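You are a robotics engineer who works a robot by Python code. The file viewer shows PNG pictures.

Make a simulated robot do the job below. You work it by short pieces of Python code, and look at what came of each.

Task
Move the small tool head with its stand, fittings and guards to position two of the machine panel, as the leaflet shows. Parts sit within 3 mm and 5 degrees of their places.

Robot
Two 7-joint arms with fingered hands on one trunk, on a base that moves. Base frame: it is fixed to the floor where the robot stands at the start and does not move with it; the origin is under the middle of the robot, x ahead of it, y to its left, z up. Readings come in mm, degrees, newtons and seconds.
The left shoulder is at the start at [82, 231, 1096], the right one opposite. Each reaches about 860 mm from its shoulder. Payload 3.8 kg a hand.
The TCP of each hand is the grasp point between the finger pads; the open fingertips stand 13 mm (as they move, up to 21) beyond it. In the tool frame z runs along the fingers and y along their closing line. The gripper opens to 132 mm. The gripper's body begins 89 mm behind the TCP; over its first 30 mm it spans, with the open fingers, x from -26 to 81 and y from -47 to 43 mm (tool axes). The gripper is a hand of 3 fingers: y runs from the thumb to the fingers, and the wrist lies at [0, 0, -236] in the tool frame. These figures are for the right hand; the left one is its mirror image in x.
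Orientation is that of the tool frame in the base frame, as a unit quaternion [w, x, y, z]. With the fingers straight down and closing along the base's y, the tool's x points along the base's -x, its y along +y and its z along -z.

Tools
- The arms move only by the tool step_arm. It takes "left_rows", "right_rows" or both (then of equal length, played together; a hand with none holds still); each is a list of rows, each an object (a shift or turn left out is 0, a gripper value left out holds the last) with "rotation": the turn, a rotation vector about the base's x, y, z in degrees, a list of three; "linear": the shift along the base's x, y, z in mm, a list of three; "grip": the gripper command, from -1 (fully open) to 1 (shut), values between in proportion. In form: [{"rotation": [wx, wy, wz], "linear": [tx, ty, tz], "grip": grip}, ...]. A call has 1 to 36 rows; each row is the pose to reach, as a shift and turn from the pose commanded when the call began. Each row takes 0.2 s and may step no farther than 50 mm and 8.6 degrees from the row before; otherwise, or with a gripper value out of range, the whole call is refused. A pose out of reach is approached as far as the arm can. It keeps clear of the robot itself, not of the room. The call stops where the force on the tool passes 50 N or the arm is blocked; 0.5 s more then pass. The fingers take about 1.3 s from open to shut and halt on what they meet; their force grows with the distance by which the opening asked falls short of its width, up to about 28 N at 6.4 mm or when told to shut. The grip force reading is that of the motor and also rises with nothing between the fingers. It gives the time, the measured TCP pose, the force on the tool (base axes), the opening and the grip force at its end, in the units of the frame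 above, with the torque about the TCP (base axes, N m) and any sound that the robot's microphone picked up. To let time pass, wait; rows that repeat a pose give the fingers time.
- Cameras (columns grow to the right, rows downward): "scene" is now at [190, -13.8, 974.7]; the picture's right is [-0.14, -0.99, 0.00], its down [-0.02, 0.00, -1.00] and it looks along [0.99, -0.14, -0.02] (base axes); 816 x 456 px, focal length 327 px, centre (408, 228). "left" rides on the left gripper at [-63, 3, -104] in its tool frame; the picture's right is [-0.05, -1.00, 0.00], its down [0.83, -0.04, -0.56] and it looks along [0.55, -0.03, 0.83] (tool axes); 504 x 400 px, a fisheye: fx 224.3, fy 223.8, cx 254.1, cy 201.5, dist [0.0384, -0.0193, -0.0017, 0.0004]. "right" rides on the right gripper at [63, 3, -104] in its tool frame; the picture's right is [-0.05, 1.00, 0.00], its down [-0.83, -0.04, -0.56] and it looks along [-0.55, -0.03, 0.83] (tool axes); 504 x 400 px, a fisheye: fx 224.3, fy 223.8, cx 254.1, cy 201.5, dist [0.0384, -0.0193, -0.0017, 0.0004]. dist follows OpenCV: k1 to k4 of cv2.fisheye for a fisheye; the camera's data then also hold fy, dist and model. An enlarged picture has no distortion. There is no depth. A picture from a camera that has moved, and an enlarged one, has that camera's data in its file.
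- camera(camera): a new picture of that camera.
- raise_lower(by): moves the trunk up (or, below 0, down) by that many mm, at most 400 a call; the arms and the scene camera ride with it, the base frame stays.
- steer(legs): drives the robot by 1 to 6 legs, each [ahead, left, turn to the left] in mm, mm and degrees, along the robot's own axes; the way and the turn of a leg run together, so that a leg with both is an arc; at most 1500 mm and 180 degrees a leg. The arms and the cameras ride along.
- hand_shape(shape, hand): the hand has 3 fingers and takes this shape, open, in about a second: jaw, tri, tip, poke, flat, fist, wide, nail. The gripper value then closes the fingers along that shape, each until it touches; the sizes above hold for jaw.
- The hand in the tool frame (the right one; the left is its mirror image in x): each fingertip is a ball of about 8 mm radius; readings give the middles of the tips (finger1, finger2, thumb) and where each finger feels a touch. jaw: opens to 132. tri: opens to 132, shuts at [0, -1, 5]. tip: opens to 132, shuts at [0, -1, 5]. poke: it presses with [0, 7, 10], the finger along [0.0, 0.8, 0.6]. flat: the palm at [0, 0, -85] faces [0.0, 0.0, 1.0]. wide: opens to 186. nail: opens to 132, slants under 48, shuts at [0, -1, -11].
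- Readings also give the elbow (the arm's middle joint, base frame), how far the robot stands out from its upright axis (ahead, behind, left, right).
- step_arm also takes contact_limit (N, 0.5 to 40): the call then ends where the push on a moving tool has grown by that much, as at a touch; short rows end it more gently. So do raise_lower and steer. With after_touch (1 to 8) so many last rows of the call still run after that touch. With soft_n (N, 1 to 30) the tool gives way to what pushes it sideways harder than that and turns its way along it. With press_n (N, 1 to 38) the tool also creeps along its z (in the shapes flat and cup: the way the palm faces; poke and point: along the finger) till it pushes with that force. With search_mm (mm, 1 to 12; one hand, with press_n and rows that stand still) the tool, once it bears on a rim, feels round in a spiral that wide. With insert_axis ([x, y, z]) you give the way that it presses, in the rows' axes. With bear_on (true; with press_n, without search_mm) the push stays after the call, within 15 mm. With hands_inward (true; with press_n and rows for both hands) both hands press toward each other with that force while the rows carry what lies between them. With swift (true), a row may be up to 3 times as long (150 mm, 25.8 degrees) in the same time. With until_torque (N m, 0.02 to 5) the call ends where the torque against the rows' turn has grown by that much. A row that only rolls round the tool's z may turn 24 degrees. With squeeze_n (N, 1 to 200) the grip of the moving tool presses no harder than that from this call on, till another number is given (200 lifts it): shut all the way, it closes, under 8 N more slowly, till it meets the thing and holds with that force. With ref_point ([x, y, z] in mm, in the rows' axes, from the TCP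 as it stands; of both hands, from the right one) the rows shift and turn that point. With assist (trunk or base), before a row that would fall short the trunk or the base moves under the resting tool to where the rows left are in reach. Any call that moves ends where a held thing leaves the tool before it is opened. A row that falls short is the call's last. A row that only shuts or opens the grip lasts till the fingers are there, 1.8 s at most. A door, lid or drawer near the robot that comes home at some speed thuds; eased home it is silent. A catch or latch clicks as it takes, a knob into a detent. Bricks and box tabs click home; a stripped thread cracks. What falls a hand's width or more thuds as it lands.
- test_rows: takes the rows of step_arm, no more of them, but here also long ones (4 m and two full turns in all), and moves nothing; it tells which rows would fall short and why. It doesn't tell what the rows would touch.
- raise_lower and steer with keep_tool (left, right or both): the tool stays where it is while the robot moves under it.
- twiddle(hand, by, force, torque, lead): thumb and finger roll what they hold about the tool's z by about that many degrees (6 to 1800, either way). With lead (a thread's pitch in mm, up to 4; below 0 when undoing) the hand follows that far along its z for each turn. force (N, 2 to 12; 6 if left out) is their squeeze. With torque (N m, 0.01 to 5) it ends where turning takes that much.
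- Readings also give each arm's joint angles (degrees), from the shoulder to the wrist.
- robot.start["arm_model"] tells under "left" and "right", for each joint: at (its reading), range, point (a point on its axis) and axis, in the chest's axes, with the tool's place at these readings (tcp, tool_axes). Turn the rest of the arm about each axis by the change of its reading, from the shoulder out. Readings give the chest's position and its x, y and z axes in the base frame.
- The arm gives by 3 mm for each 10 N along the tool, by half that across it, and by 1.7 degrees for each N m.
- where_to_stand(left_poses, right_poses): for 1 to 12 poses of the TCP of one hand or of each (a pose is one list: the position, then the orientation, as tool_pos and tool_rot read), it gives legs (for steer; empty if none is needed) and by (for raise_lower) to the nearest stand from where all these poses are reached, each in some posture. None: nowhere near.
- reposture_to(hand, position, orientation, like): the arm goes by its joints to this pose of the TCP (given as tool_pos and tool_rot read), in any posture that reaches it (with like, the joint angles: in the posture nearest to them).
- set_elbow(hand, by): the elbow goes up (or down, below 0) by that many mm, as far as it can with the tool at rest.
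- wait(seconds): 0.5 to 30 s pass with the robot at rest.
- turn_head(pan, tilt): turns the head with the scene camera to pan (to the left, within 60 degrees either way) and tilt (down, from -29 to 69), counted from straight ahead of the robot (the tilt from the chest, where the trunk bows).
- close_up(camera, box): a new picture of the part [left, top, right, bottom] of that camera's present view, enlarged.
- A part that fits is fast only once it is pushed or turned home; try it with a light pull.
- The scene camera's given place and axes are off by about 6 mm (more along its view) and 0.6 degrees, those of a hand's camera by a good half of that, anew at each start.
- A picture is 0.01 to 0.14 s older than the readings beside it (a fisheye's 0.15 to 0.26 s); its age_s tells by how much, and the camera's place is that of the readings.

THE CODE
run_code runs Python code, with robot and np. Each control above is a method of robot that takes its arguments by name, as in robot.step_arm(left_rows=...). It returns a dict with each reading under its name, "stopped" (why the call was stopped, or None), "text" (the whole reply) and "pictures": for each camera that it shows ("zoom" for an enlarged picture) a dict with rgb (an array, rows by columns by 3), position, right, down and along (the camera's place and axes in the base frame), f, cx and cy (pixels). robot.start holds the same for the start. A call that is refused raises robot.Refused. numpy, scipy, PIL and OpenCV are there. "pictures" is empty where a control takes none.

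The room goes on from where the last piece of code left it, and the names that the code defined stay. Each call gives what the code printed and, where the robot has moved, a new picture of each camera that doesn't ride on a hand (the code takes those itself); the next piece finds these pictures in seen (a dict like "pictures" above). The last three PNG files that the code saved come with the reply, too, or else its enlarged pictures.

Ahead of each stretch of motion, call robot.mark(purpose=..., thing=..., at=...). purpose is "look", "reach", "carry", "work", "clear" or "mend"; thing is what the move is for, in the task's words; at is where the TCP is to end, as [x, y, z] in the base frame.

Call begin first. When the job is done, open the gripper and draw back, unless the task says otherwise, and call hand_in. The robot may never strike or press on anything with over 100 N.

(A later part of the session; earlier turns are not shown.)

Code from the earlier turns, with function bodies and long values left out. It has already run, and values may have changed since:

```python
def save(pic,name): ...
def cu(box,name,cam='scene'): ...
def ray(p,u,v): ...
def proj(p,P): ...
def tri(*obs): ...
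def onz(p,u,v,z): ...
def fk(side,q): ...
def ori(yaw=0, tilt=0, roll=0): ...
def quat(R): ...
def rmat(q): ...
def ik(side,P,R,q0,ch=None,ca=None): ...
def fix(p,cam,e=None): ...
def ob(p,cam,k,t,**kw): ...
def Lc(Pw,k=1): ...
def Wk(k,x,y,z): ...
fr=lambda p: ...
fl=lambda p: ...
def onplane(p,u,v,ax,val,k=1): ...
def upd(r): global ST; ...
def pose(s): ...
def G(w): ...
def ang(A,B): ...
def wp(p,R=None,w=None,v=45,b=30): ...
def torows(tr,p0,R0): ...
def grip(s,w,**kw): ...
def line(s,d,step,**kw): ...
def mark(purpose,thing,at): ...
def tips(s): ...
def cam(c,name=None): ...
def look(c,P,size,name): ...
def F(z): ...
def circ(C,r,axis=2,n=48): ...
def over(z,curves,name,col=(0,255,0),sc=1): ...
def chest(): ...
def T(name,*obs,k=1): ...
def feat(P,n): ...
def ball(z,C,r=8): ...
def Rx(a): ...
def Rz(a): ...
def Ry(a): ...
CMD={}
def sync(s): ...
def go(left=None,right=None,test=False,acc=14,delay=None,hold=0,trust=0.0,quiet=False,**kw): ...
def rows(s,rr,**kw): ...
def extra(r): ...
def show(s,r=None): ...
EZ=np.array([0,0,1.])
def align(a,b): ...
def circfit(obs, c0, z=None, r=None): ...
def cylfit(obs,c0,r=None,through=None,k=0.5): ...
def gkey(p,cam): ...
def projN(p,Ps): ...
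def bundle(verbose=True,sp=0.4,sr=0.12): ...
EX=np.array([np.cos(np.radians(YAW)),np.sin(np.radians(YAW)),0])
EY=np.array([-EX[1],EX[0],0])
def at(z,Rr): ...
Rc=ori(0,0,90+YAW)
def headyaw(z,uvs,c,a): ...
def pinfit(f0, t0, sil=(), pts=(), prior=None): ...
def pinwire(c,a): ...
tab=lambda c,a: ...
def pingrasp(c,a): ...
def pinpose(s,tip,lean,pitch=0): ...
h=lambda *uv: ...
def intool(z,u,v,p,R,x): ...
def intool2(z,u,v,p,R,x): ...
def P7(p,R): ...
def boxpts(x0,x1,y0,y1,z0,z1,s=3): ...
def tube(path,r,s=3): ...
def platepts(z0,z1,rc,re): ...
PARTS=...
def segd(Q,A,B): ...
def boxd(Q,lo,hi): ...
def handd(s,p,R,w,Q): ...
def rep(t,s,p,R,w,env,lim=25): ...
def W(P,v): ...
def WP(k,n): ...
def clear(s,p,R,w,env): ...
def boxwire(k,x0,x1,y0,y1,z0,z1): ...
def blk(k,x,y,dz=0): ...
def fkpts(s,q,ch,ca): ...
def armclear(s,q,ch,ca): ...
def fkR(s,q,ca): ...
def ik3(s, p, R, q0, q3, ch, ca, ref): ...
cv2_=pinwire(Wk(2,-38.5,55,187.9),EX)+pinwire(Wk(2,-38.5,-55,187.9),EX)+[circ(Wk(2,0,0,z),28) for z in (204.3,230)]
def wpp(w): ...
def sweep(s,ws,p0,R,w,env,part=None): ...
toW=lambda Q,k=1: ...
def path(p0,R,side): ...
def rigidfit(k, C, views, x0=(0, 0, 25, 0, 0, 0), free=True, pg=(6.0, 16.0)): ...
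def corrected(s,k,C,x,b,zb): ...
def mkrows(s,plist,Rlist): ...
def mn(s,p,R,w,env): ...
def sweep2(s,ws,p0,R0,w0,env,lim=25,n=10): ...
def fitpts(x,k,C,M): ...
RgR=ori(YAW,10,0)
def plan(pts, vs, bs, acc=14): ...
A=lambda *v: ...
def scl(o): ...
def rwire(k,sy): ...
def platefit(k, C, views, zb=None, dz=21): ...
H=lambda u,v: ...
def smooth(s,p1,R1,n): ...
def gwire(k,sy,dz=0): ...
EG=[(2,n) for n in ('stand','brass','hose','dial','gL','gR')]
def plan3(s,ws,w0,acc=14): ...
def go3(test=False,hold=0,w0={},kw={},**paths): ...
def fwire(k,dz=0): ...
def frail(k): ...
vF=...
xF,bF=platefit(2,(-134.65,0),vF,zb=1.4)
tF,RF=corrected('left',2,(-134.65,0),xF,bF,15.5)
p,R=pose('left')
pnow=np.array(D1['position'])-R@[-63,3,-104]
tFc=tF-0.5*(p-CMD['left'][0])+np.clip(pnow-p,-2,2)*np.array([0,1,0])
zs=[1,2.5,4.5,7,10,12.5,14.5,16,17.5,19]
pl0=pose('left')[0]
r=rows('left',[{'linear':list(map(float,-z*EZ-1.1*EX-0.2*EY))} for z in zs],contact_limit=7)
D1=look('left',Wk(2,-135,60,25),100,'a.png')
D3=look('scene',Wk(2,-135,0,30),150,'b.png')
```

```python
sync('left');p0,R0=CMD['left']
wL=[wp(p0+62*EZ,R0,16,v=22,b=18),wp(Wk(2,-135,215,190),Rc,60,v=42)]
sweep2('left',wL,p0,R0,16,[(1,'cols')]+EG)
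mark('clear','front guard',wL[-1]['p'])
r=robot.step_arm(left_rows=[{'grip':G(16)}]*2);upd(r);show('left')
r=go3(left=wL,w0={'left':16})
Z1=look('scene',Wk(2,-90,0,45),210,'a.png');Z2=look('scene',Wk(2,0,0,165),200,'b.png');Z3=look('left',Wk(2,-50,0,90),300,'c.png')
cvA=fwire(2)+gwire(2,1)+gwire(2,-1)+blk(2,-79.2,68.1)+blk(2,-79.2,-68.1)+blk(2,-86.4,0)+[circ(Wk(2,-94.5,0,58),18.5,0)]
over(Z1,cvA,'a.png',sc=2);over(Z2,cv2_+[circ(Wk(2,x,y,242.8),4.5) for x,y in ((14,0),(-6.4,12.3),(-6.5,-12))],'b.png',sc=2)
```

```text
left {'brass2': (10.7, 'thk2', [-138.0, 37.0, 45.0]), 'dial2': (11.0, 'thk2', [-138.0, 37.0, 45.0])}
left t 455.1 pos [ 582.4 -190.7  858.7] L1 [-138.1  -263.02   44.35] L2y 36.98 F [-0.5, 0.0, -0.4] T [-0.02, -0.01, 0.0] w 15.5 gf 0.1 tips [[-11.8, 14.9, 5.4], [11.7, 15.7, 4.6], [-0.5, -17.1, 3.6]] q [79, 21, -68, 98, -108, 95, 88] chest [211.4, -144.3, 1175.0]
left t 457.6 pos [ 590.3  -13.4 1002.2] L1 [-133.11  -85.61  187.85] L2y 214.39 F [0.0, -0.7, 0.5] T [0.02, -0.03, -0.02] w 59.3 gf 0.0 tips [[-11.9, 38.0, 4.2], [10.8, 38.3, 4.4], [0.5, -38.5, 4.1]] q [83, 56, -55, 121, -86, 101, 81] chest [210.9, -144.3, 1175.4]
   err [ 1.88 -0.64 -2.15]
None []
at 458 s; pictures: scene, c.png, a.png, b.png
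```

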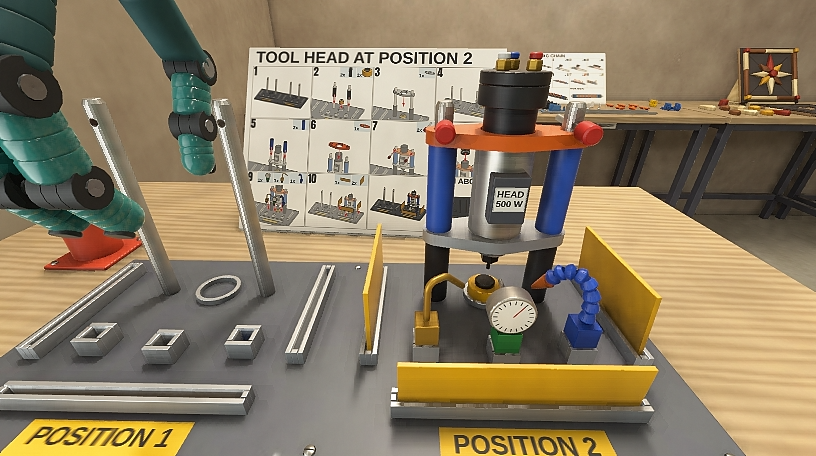

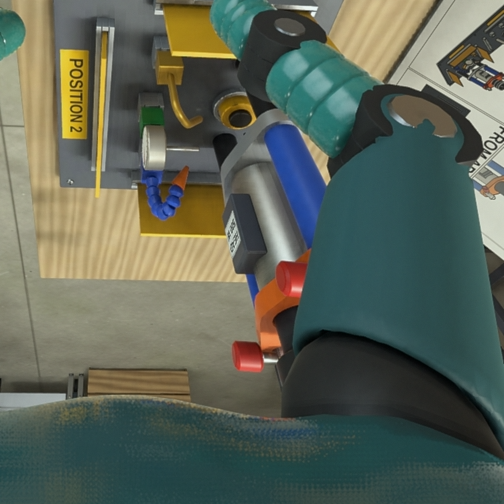

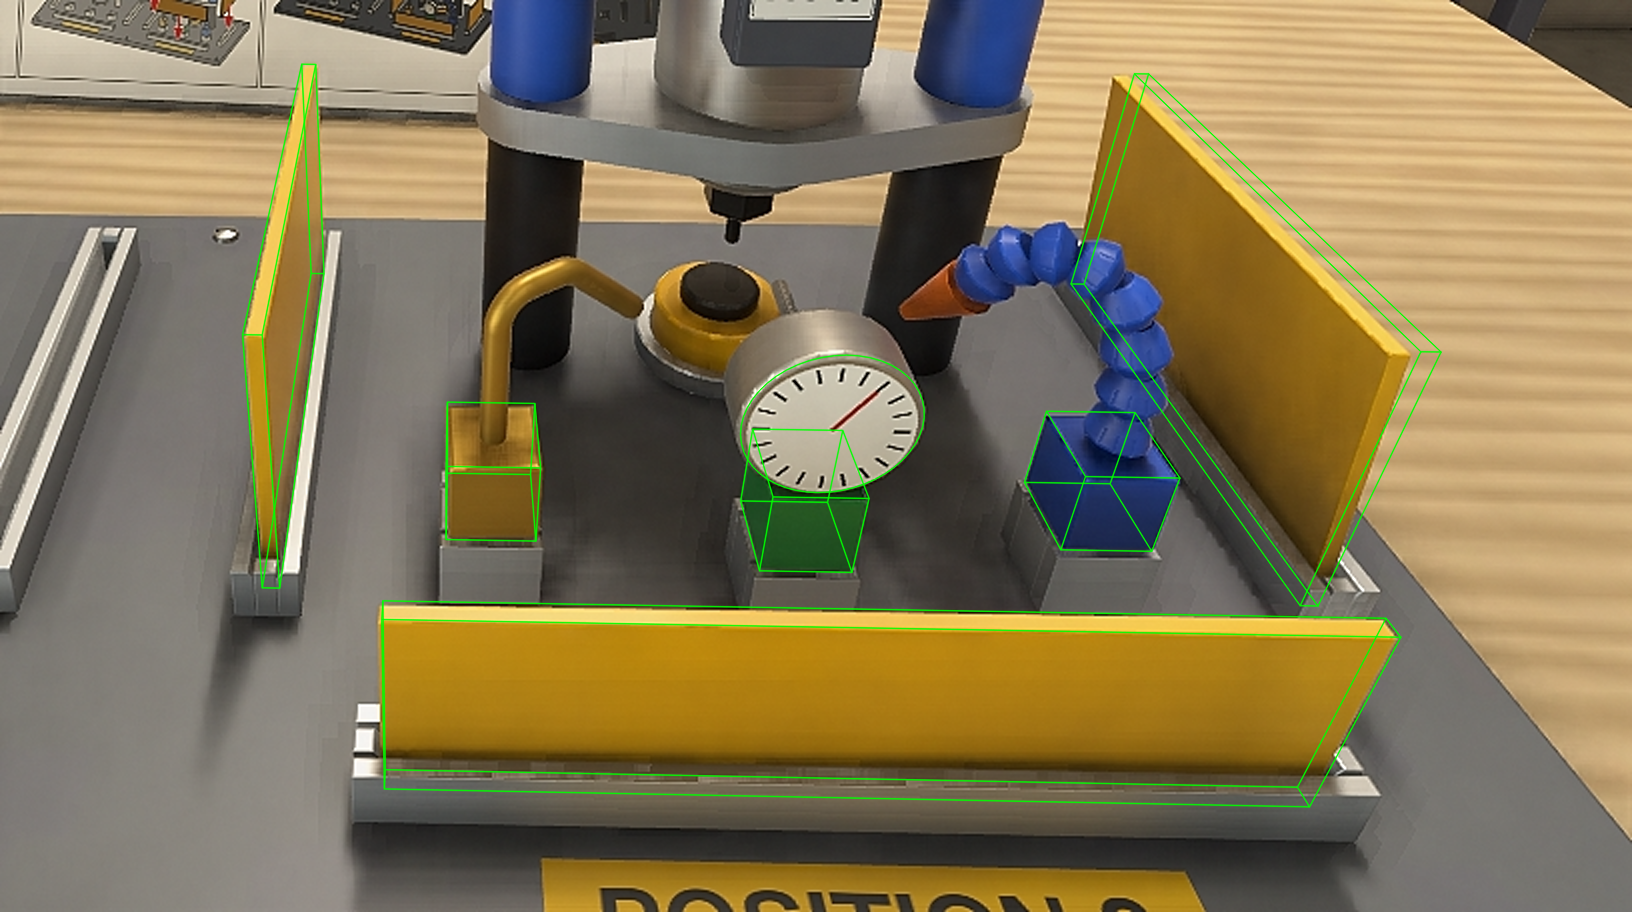

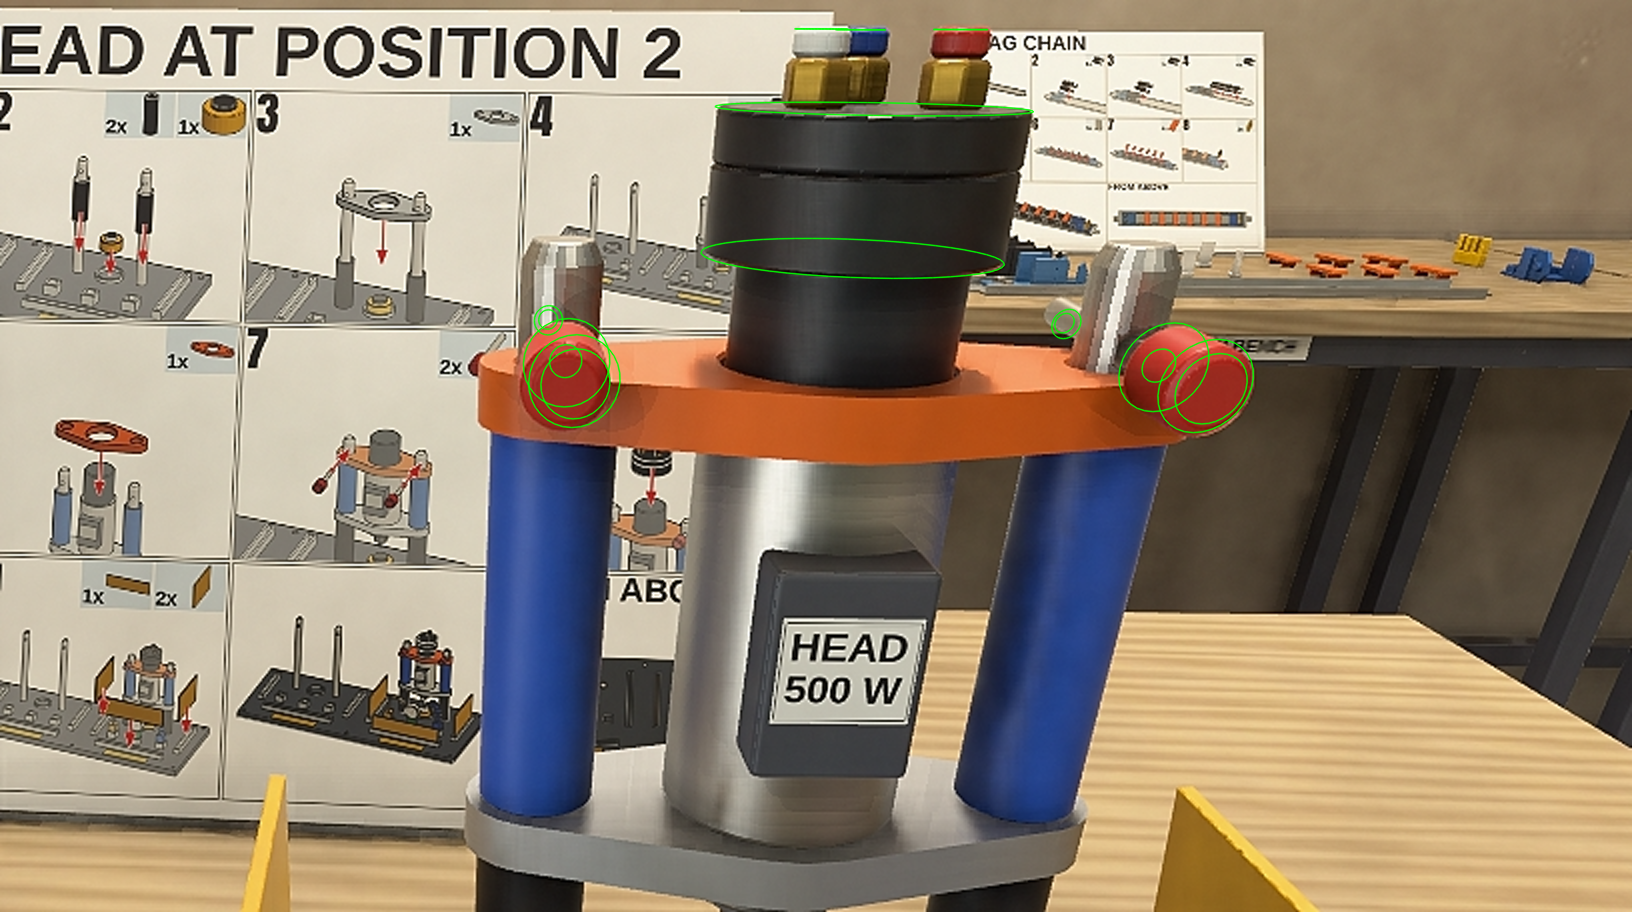

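```python
Z4=look('scene',Wk(2,-40,-118,45),160,'a.png');Z5=look('right',Wk(2,-30,-118,45),170,'b.png')
over(Z4,gwire(2,-1)+rwire(2,-1),'a.png',sc=2);over(Z5,gwire(2,-1)+rwire(2,-1),'b.png',sc=2)
for nm,u,v,x in (('near top inner',1388,355,-89.1),('near top outer',1410,356,-89.1),('far top inner',1112,77,30.9)):
    print(nm,onplane(F(Z1),u/2,v/2,0,x,k=2))
print('left guard',onplane(F(Z1),245/2,335/2,0,-89.1,k=2),onplane(F(Z1),264/2,335/2,0,-89.1,k=2))
```

```text
near top inner [ -89.1  -109.93   74.05]
near top outer [ -89.1  -114.36   73.88]
far top inner [  30.9  -110.09   73.9 ]
left guard [-89.1  119.59  74.93] [-89.1  115.73  75.  ]
at 458 s; pictures: a.png, b.png
```

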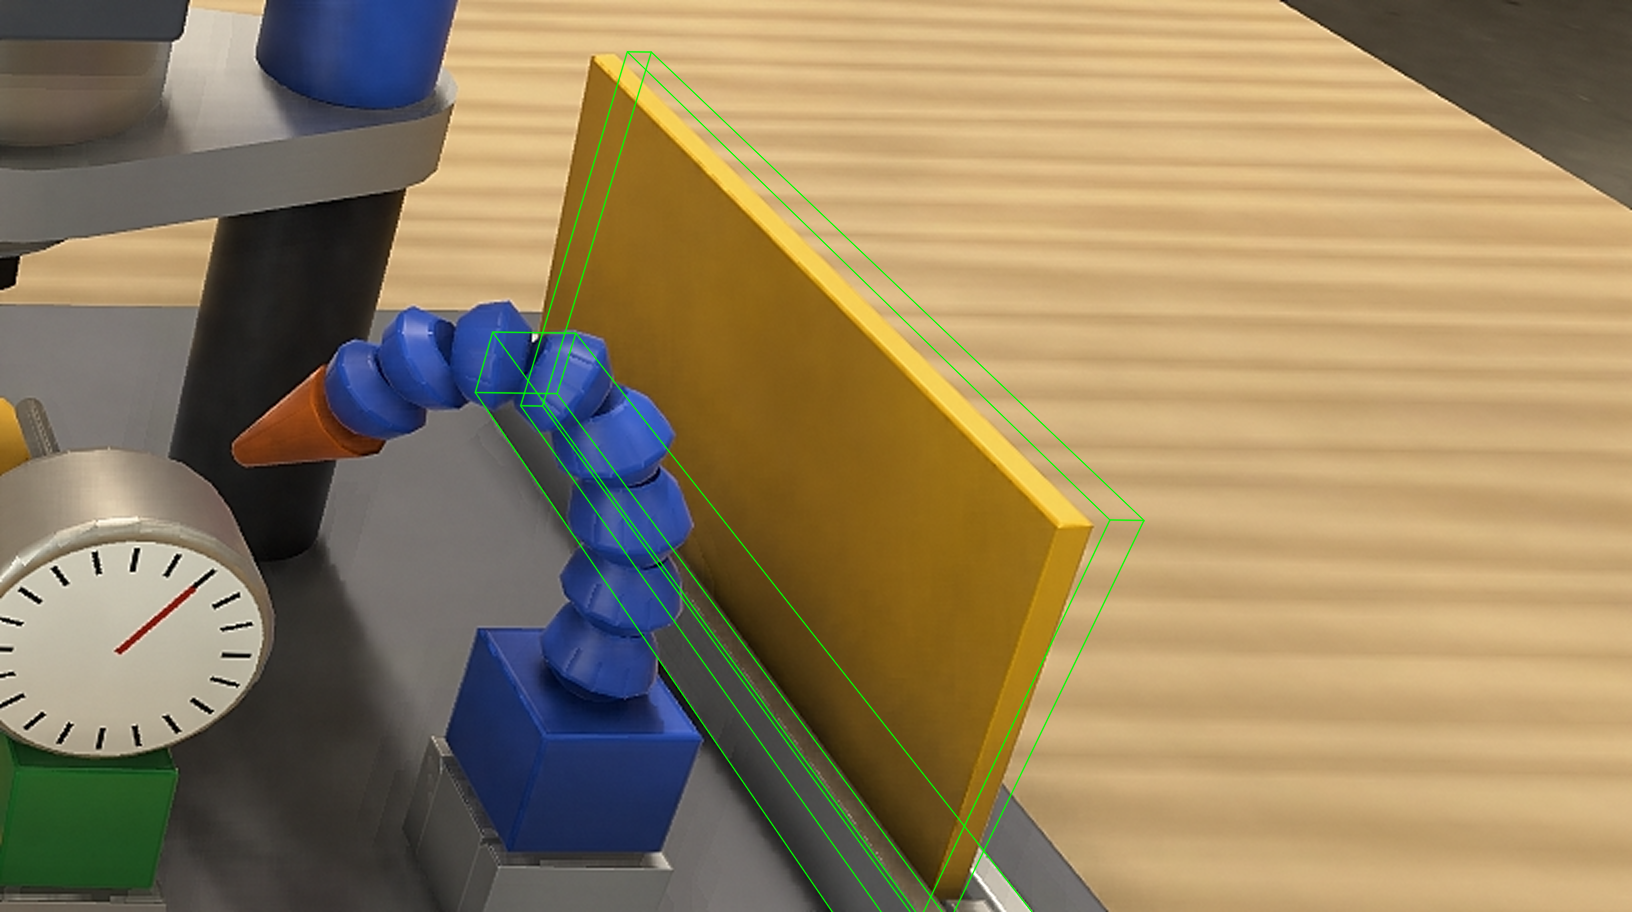

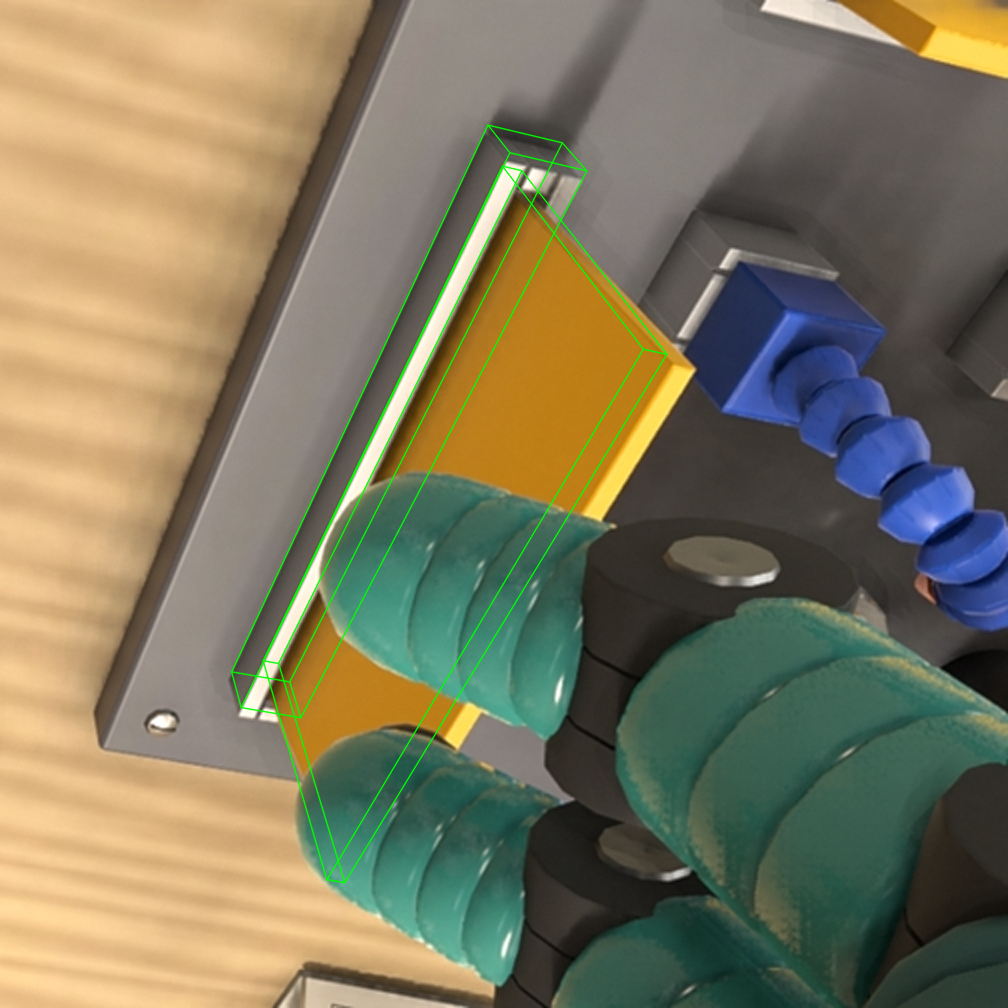

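```python
PARTS['gRl']=PARTS['gR']+np.c_[0*PARTS['gR'][:,0],(PARTS['gR'][:,2]-8)*6/67,0*PARTS['gR'][:,0]]
gM=Wk(2,-41,-114.5,68)-4.7*RgR[:,2]
wR=[wp(gM+50*EZ-6*EX-4*EY,RgR,22,v=36,b=16),wp(gM+24*EZ,RgR,19,v=14,b=5),wp(gM,RgR,19,v=8)]
sweep2('right',wR,*CMD['right'],60,[(2,n) for n in ('stand','hose','gRl','gF')])
mark('mend','right guard',gM)
r=go3(right=wR,w0={'right':60},hold=1)
Z5=look('right',Wk(2,-55,-118,60),120,'b.png');over(Z5,gwire(2,-1)+rwire(2,-1),'b.png',sc=2)
```

```text
right {'stand2': (3.5, 'f-k2', [-48.0, -119.0, 123.0]), 'hose2': (7.2, 'f+k1', [-42.0, -114.0, 73.0]), 'gRl2': (4.7, 'f-tip', [-42.0, -114.0, 78.0])}
right t 460.1 pos [ 675.9 -343.   888.2] L1 [ -42.11 -413.76   73.85] L2y -113.76 F [0.8, 0.3, 0.1] T [0.0, 0.04, 0.0] w 18.6 gf 0.2 tips [[12.5, 16.5, 5.3], [-12.3, 16.9, 4.6], [0.7, -18.7, 4.5]] q [70, 61, -61, 113, 71, -85, -24] chest [211.0, -144.3, 1175.4]
   err [-0.28  0.74  1.22]
None []
at 460 s; pictures: scene, b.png
```

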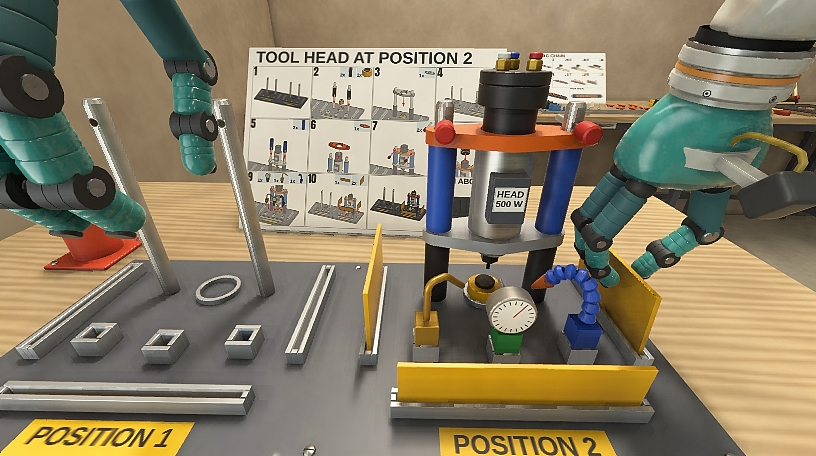

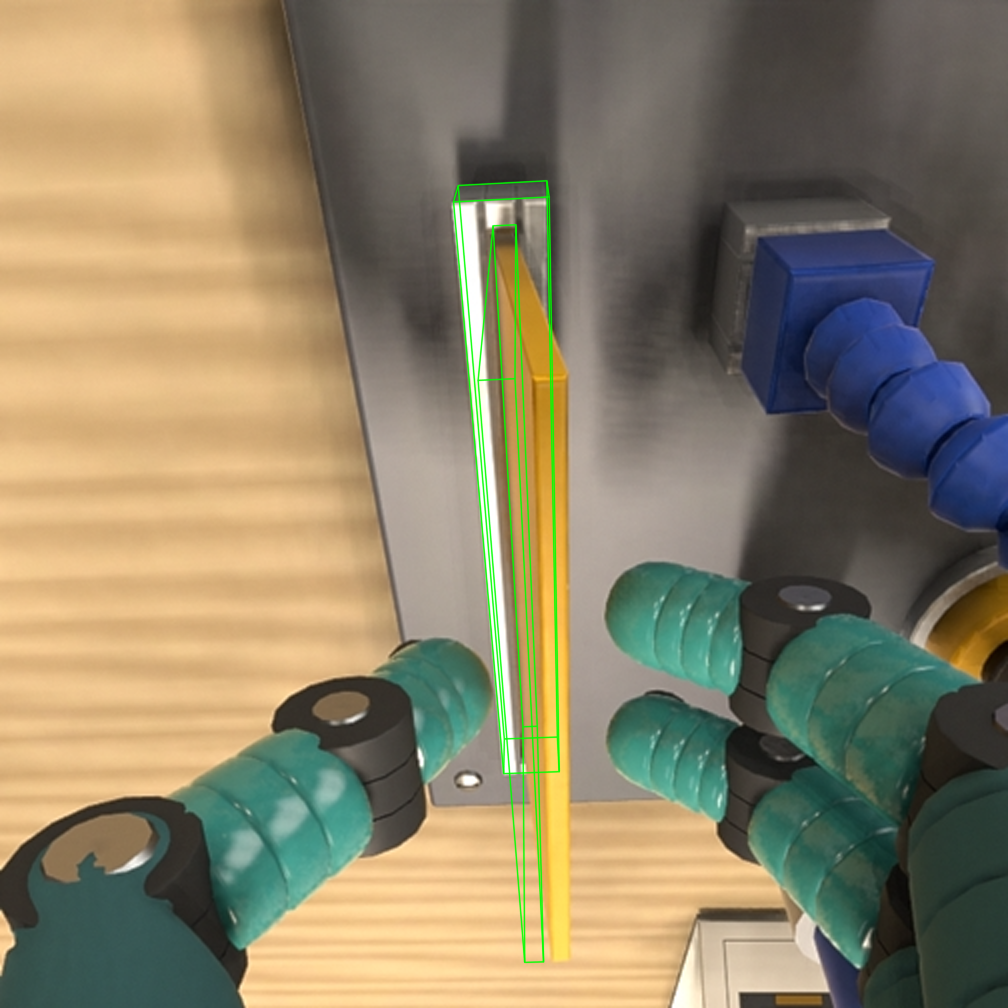

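```python
fs=np.linspace(0,1,8)[1:]
rr=[{'linear':(-4.3*min(1,f*1.4)*EY-0.8*f*EZ).tolist(),'grip':float(G(19-13*f))} for f in fs];rr+=[rr[-1]]*2
r=rows('right',rr)
Z5=look('right',Wk(2,-55,-118,60),120,'b.png');over(Z5,gwire(2,-1)+rwire(2,-1),'b.png',sc=2)
Z4=look('scene',Wk(2,-40,-118,45),160,'a.png');over(Z4,gwire(2,-1)+rwire(2,-1),'a.png',sc=2)
```

```text
right t 462.3 pos [ 677.1 -345.9  886.8] L1 [ -40.86 -416.64   72.45] L2y -116.64 F [-0.2, 0.2, 0.2] T [0.02, -0.02, -0.01] w 5.2 gf 0.2 tips [[11.4, 10.8, 5.6], [-12.3, 11.2, 6.7], [-0.4, -12.6, 3.5]] q [69, 62, -61, 113, 71, -85, -24] chest [210.9, -144.3, 1175.4]
at 462 s; pictures: scene, b.png, a.png
```

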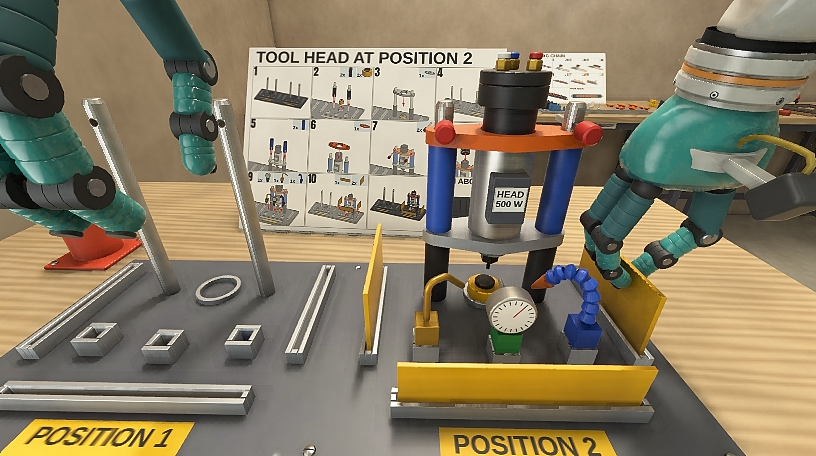

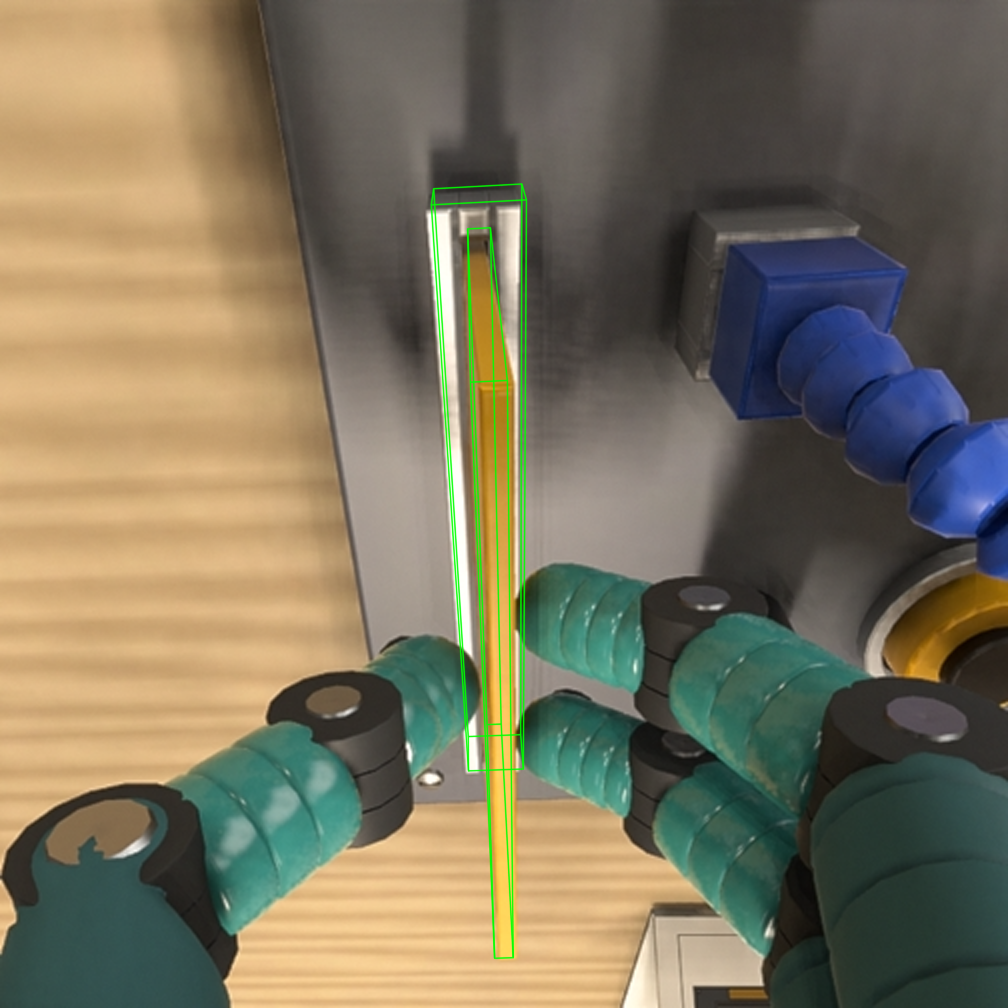

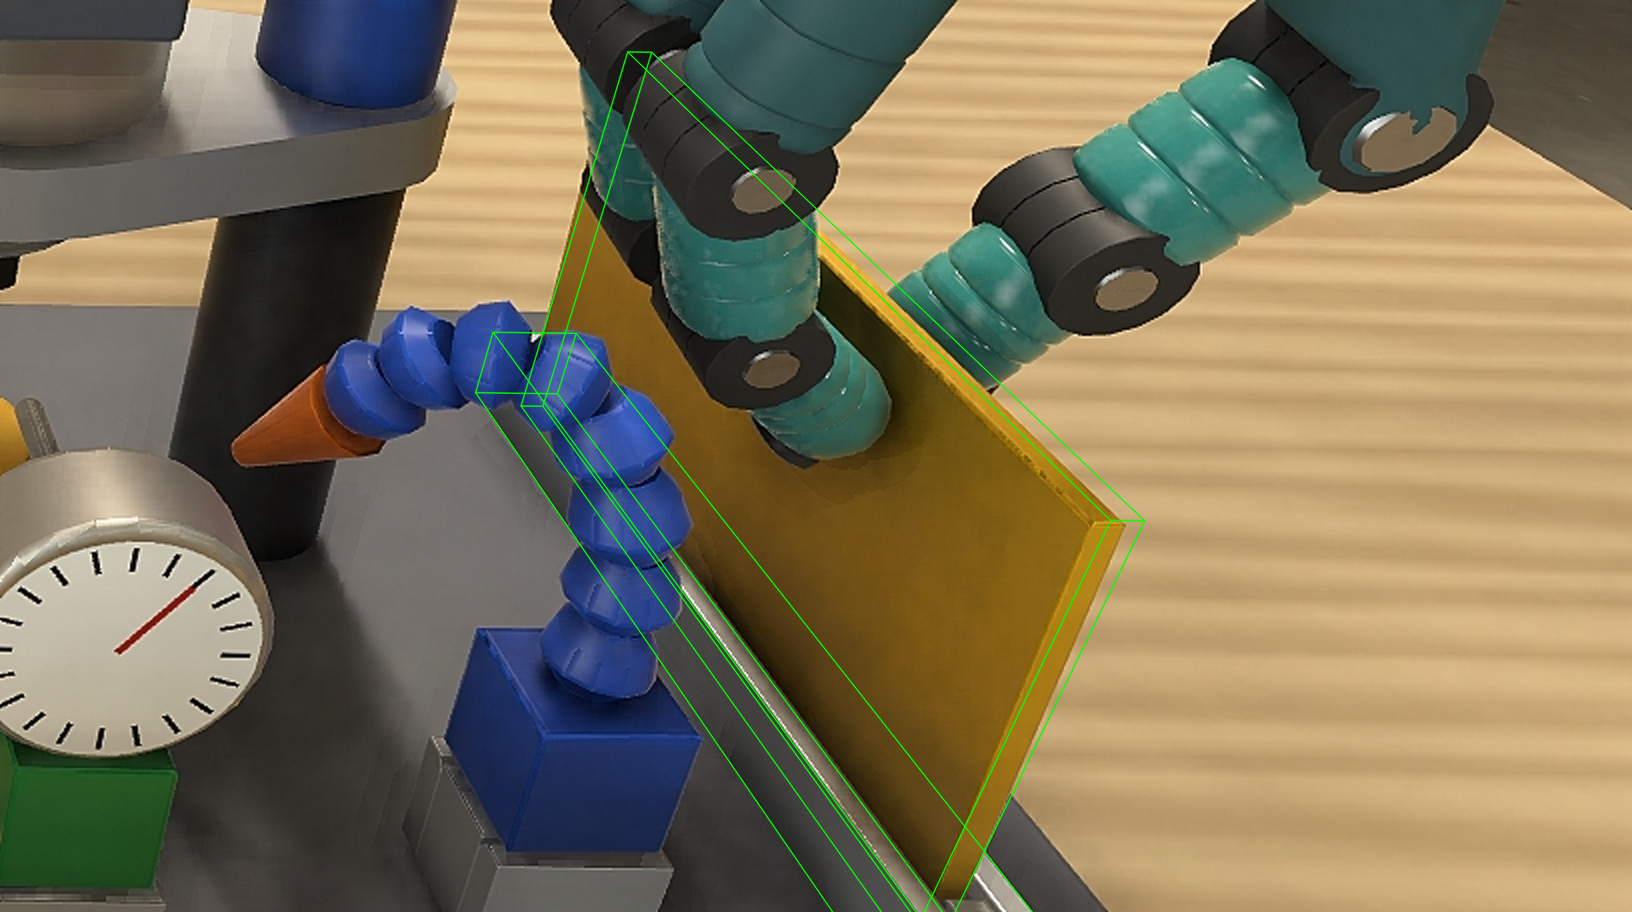

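```python
r=rows('right',[{'linear':(-y*EY).tolist()} for y in (0.6,1.2,1.7,2.0,2.0)])
Z5=look('right',Wk(2,-55,-118,60),120,'b.png');over(Z5,gwire(2,-1)+rwire(2,-1),'b.png',sc=2)
Z4=look('scene',Wk(2,-40,-118,45),160,'a.png');over(Z4,gwire(2,-1)+rwire(2,-1),'a.png',sc=2)
```

```text
right t 463.4 pos [ 676.8 -350.5  887. ] L1 [ -41.08 -421.24   72.65] L2y -121.24 F [0.1, 0.9, 0.9] T [0.03, 0.0, 0.03] w 5.1 gf 0.1 tips [[11.4, 10.8, 5.6], [-12.3, 11.2, 6.7], [-0.4, -12.6, 3.5]] q [69, 62, -61, 113, 72, -85, -25] chest [210.9, -144.3, 1175.4]
at 463 s; pictures: scene, b.png, a.png
```

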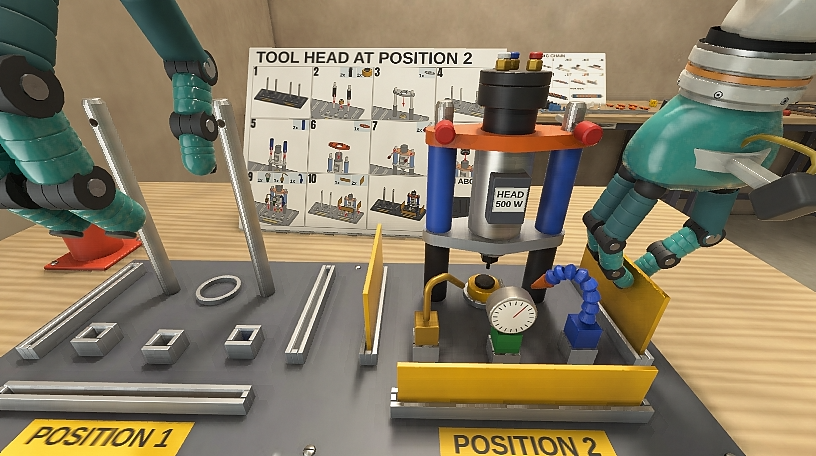

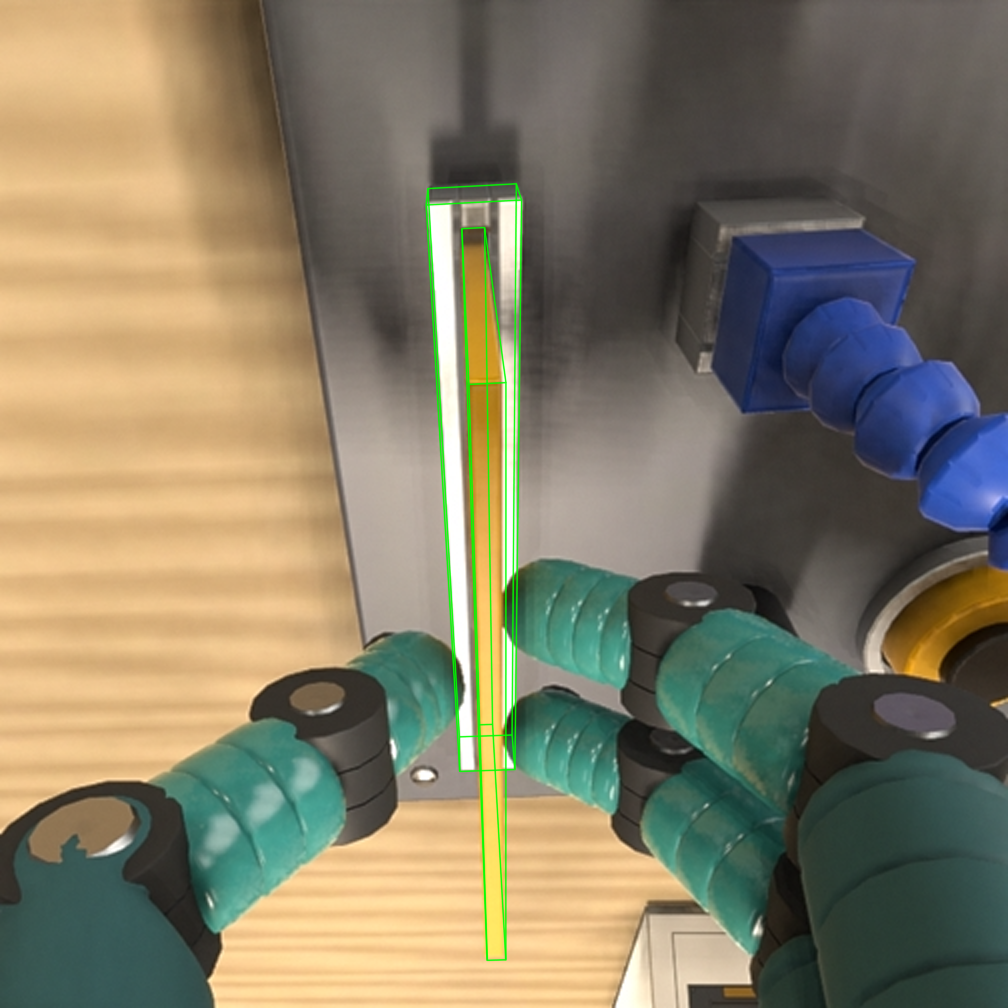

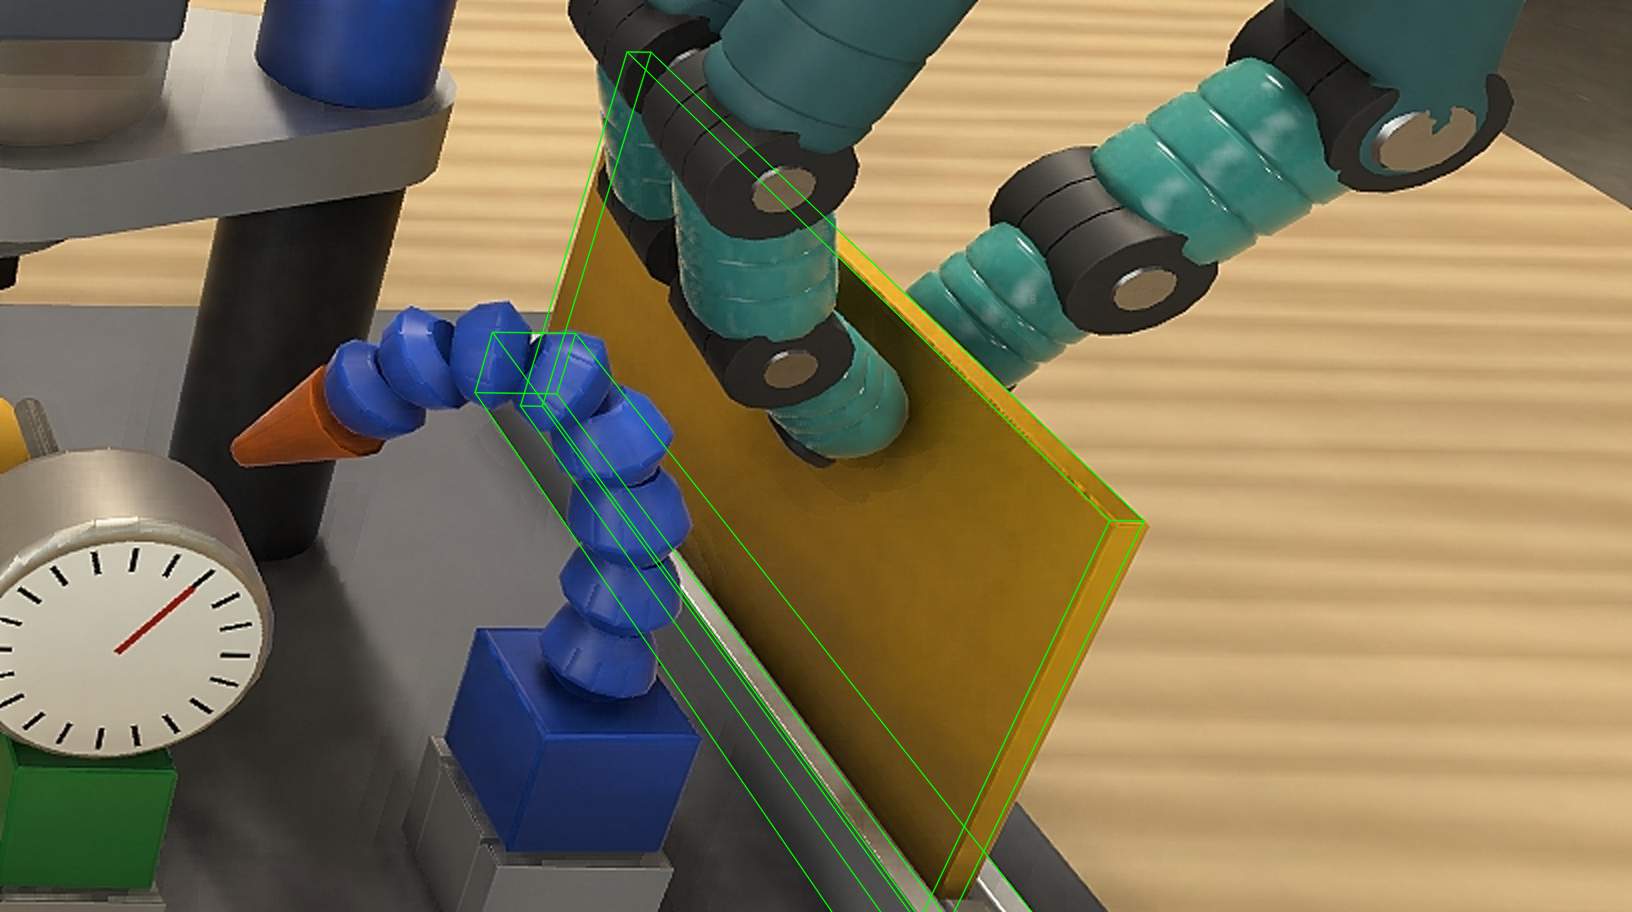

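```python
mark('clear','right guard',Wk(2,-95,-235,200))
r=rows('right',[{'grip':float(G(w))} for w in (9,12,16,19,19)])
Z5=look('right',Wk(2,-55,-118,60),120,'b.png');over(Z5,gwire(2,-1)+rwire(2,-1),'b.png',sc=2)
Z4=look('scene',Wk(2,-40,-118,45),160,'a.png');over(Z4,gwire(2,-1)+rwire(2,-1),'a.png',sc=2)
```

```text
right t 465.2 pos [ 676.8 -350.5  887. ] L1 [ -41.08 -421.24   72.65] L2y -121.24 F [0.4, 0.3, -0.2] T [-0.02, 0.02, -0.01] w 17.7 gf 0.0 tips [[12.4, 16.6, 6.4], [-11.8, 16.8, 5.7], [0.6, -18.3, 4.0]] q [69, 62, -61, 113, 71, -85, -25] chest [210.9, -144.3, 1175.4]
at 465 s; pictures: scene, b.png, a.png
```

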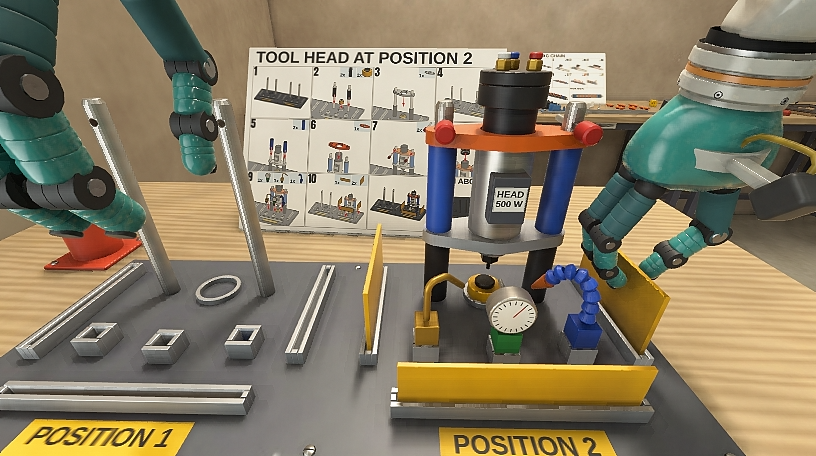

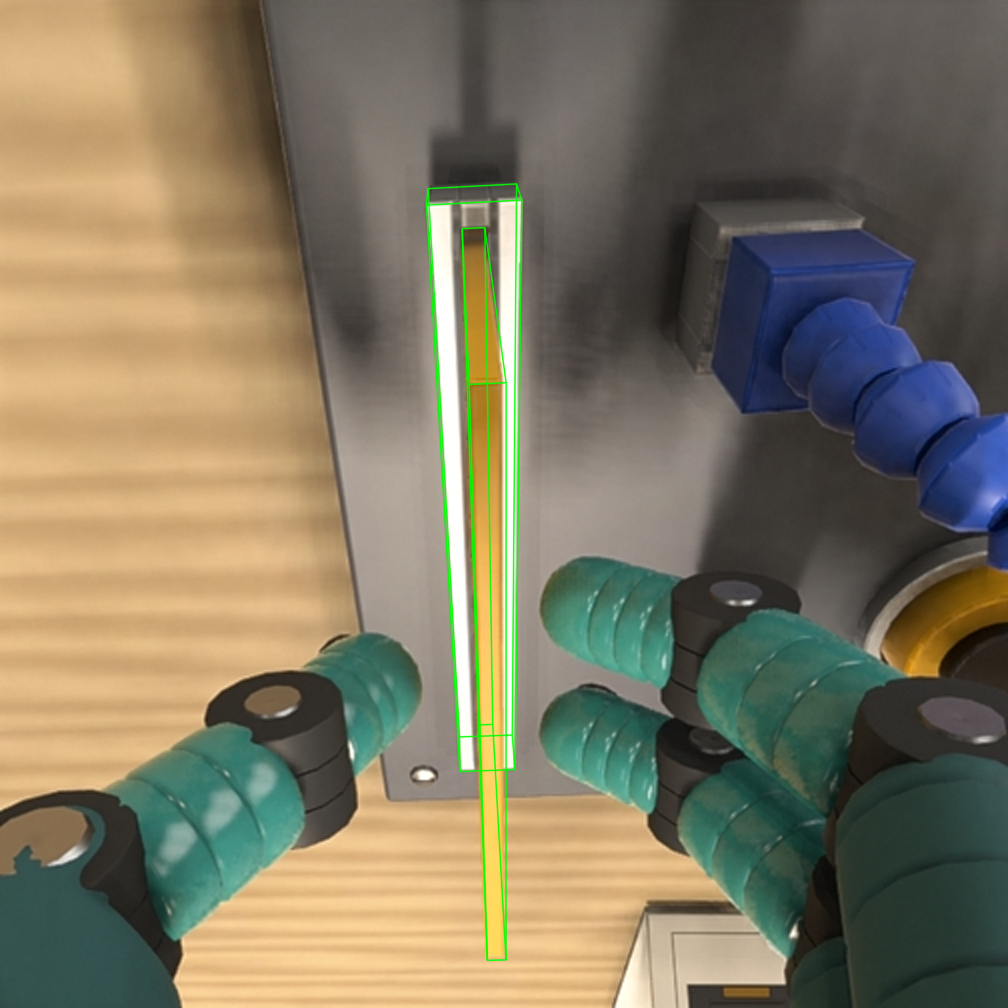

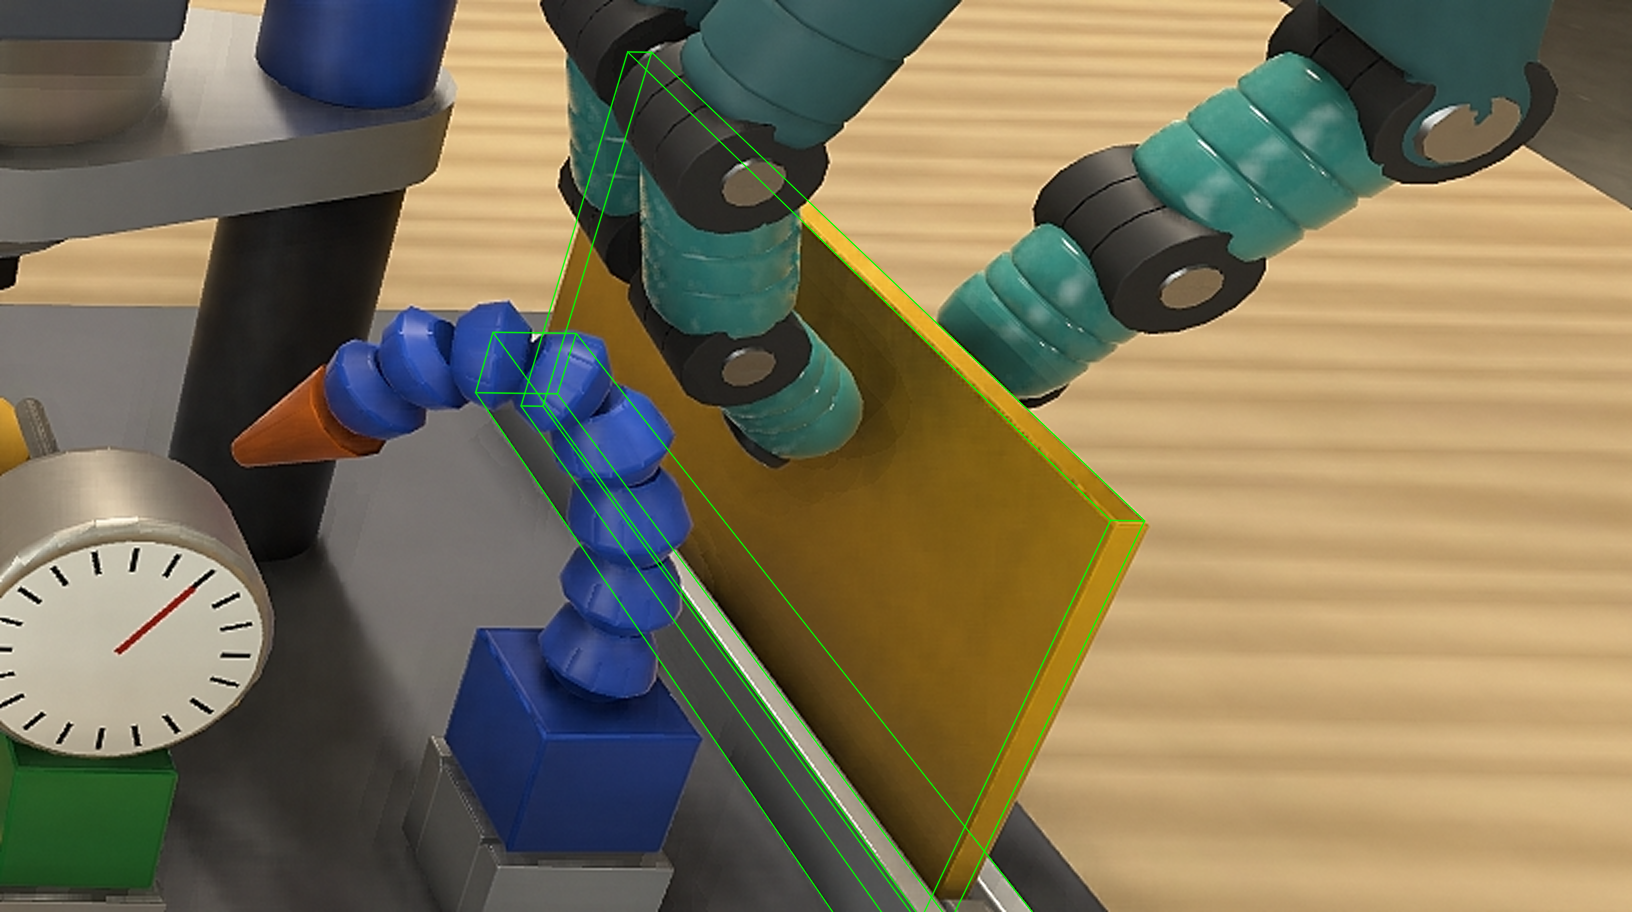

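```python
p0,R0=CMD['right']
wR=[wp(p0+38*EZ-5*EX,R0,19,v=12,b=8),wp(Wk(2,-100,-240,200),R0,60,v=36)]
sweep2('right',wR,p0,R0,19,[(2,n) for n in ('stand','hose','gR','gF')])
r=go3(right=wR,w0={'right':19},hold=1)
Z1=look('scene',Wk(2,-90,0,45),210,'a.png');Z2=look('scene',Wk(2,0,0,165),200,'b.png');Z3=look('right',Wk(2,-20,-30,120),260,'c.png')
over(Z1,cvA,'a.png',sc=2);over(Z2,cv2_+[circ(Wk(2,x,y,242.8),4.5) for x,y in ((14,0),(-6.4,12.3),(-6.5,-12))],'b.png',sc=2)
```

```text
right {'stand2': (9.5, 'f-k2', [-47.0, -121.0, 110.0]), 'hose2': (11.7, 'f+k1', [-42.0, -121.0, 72.0]), 'gR2': (4.4, 'f-tip', [-42.0, -121.0, 72.0])}
right t 467.7 pos [ 617.1 -466.8 1016.6] L1 [ -98.87 -538.51  202.25] L2y -238.51 F [-0.2, -0.1, 0.5] T [-0.01, 0.04, 0.0] w 58.8 gf 0.0 tips [[11.5, 36.7, 6.3], [-11.8, 37.3, 5.8], [-0.1, -39.0, 4.2]] q [70, 92, -48, 124, 94, -86, -38] chest [211.4, -144.3, 1175.0]
   err [1.16 1.47 2.25]
None []
at 468 s; pictures: scene, c.png, a.png, b.png
```

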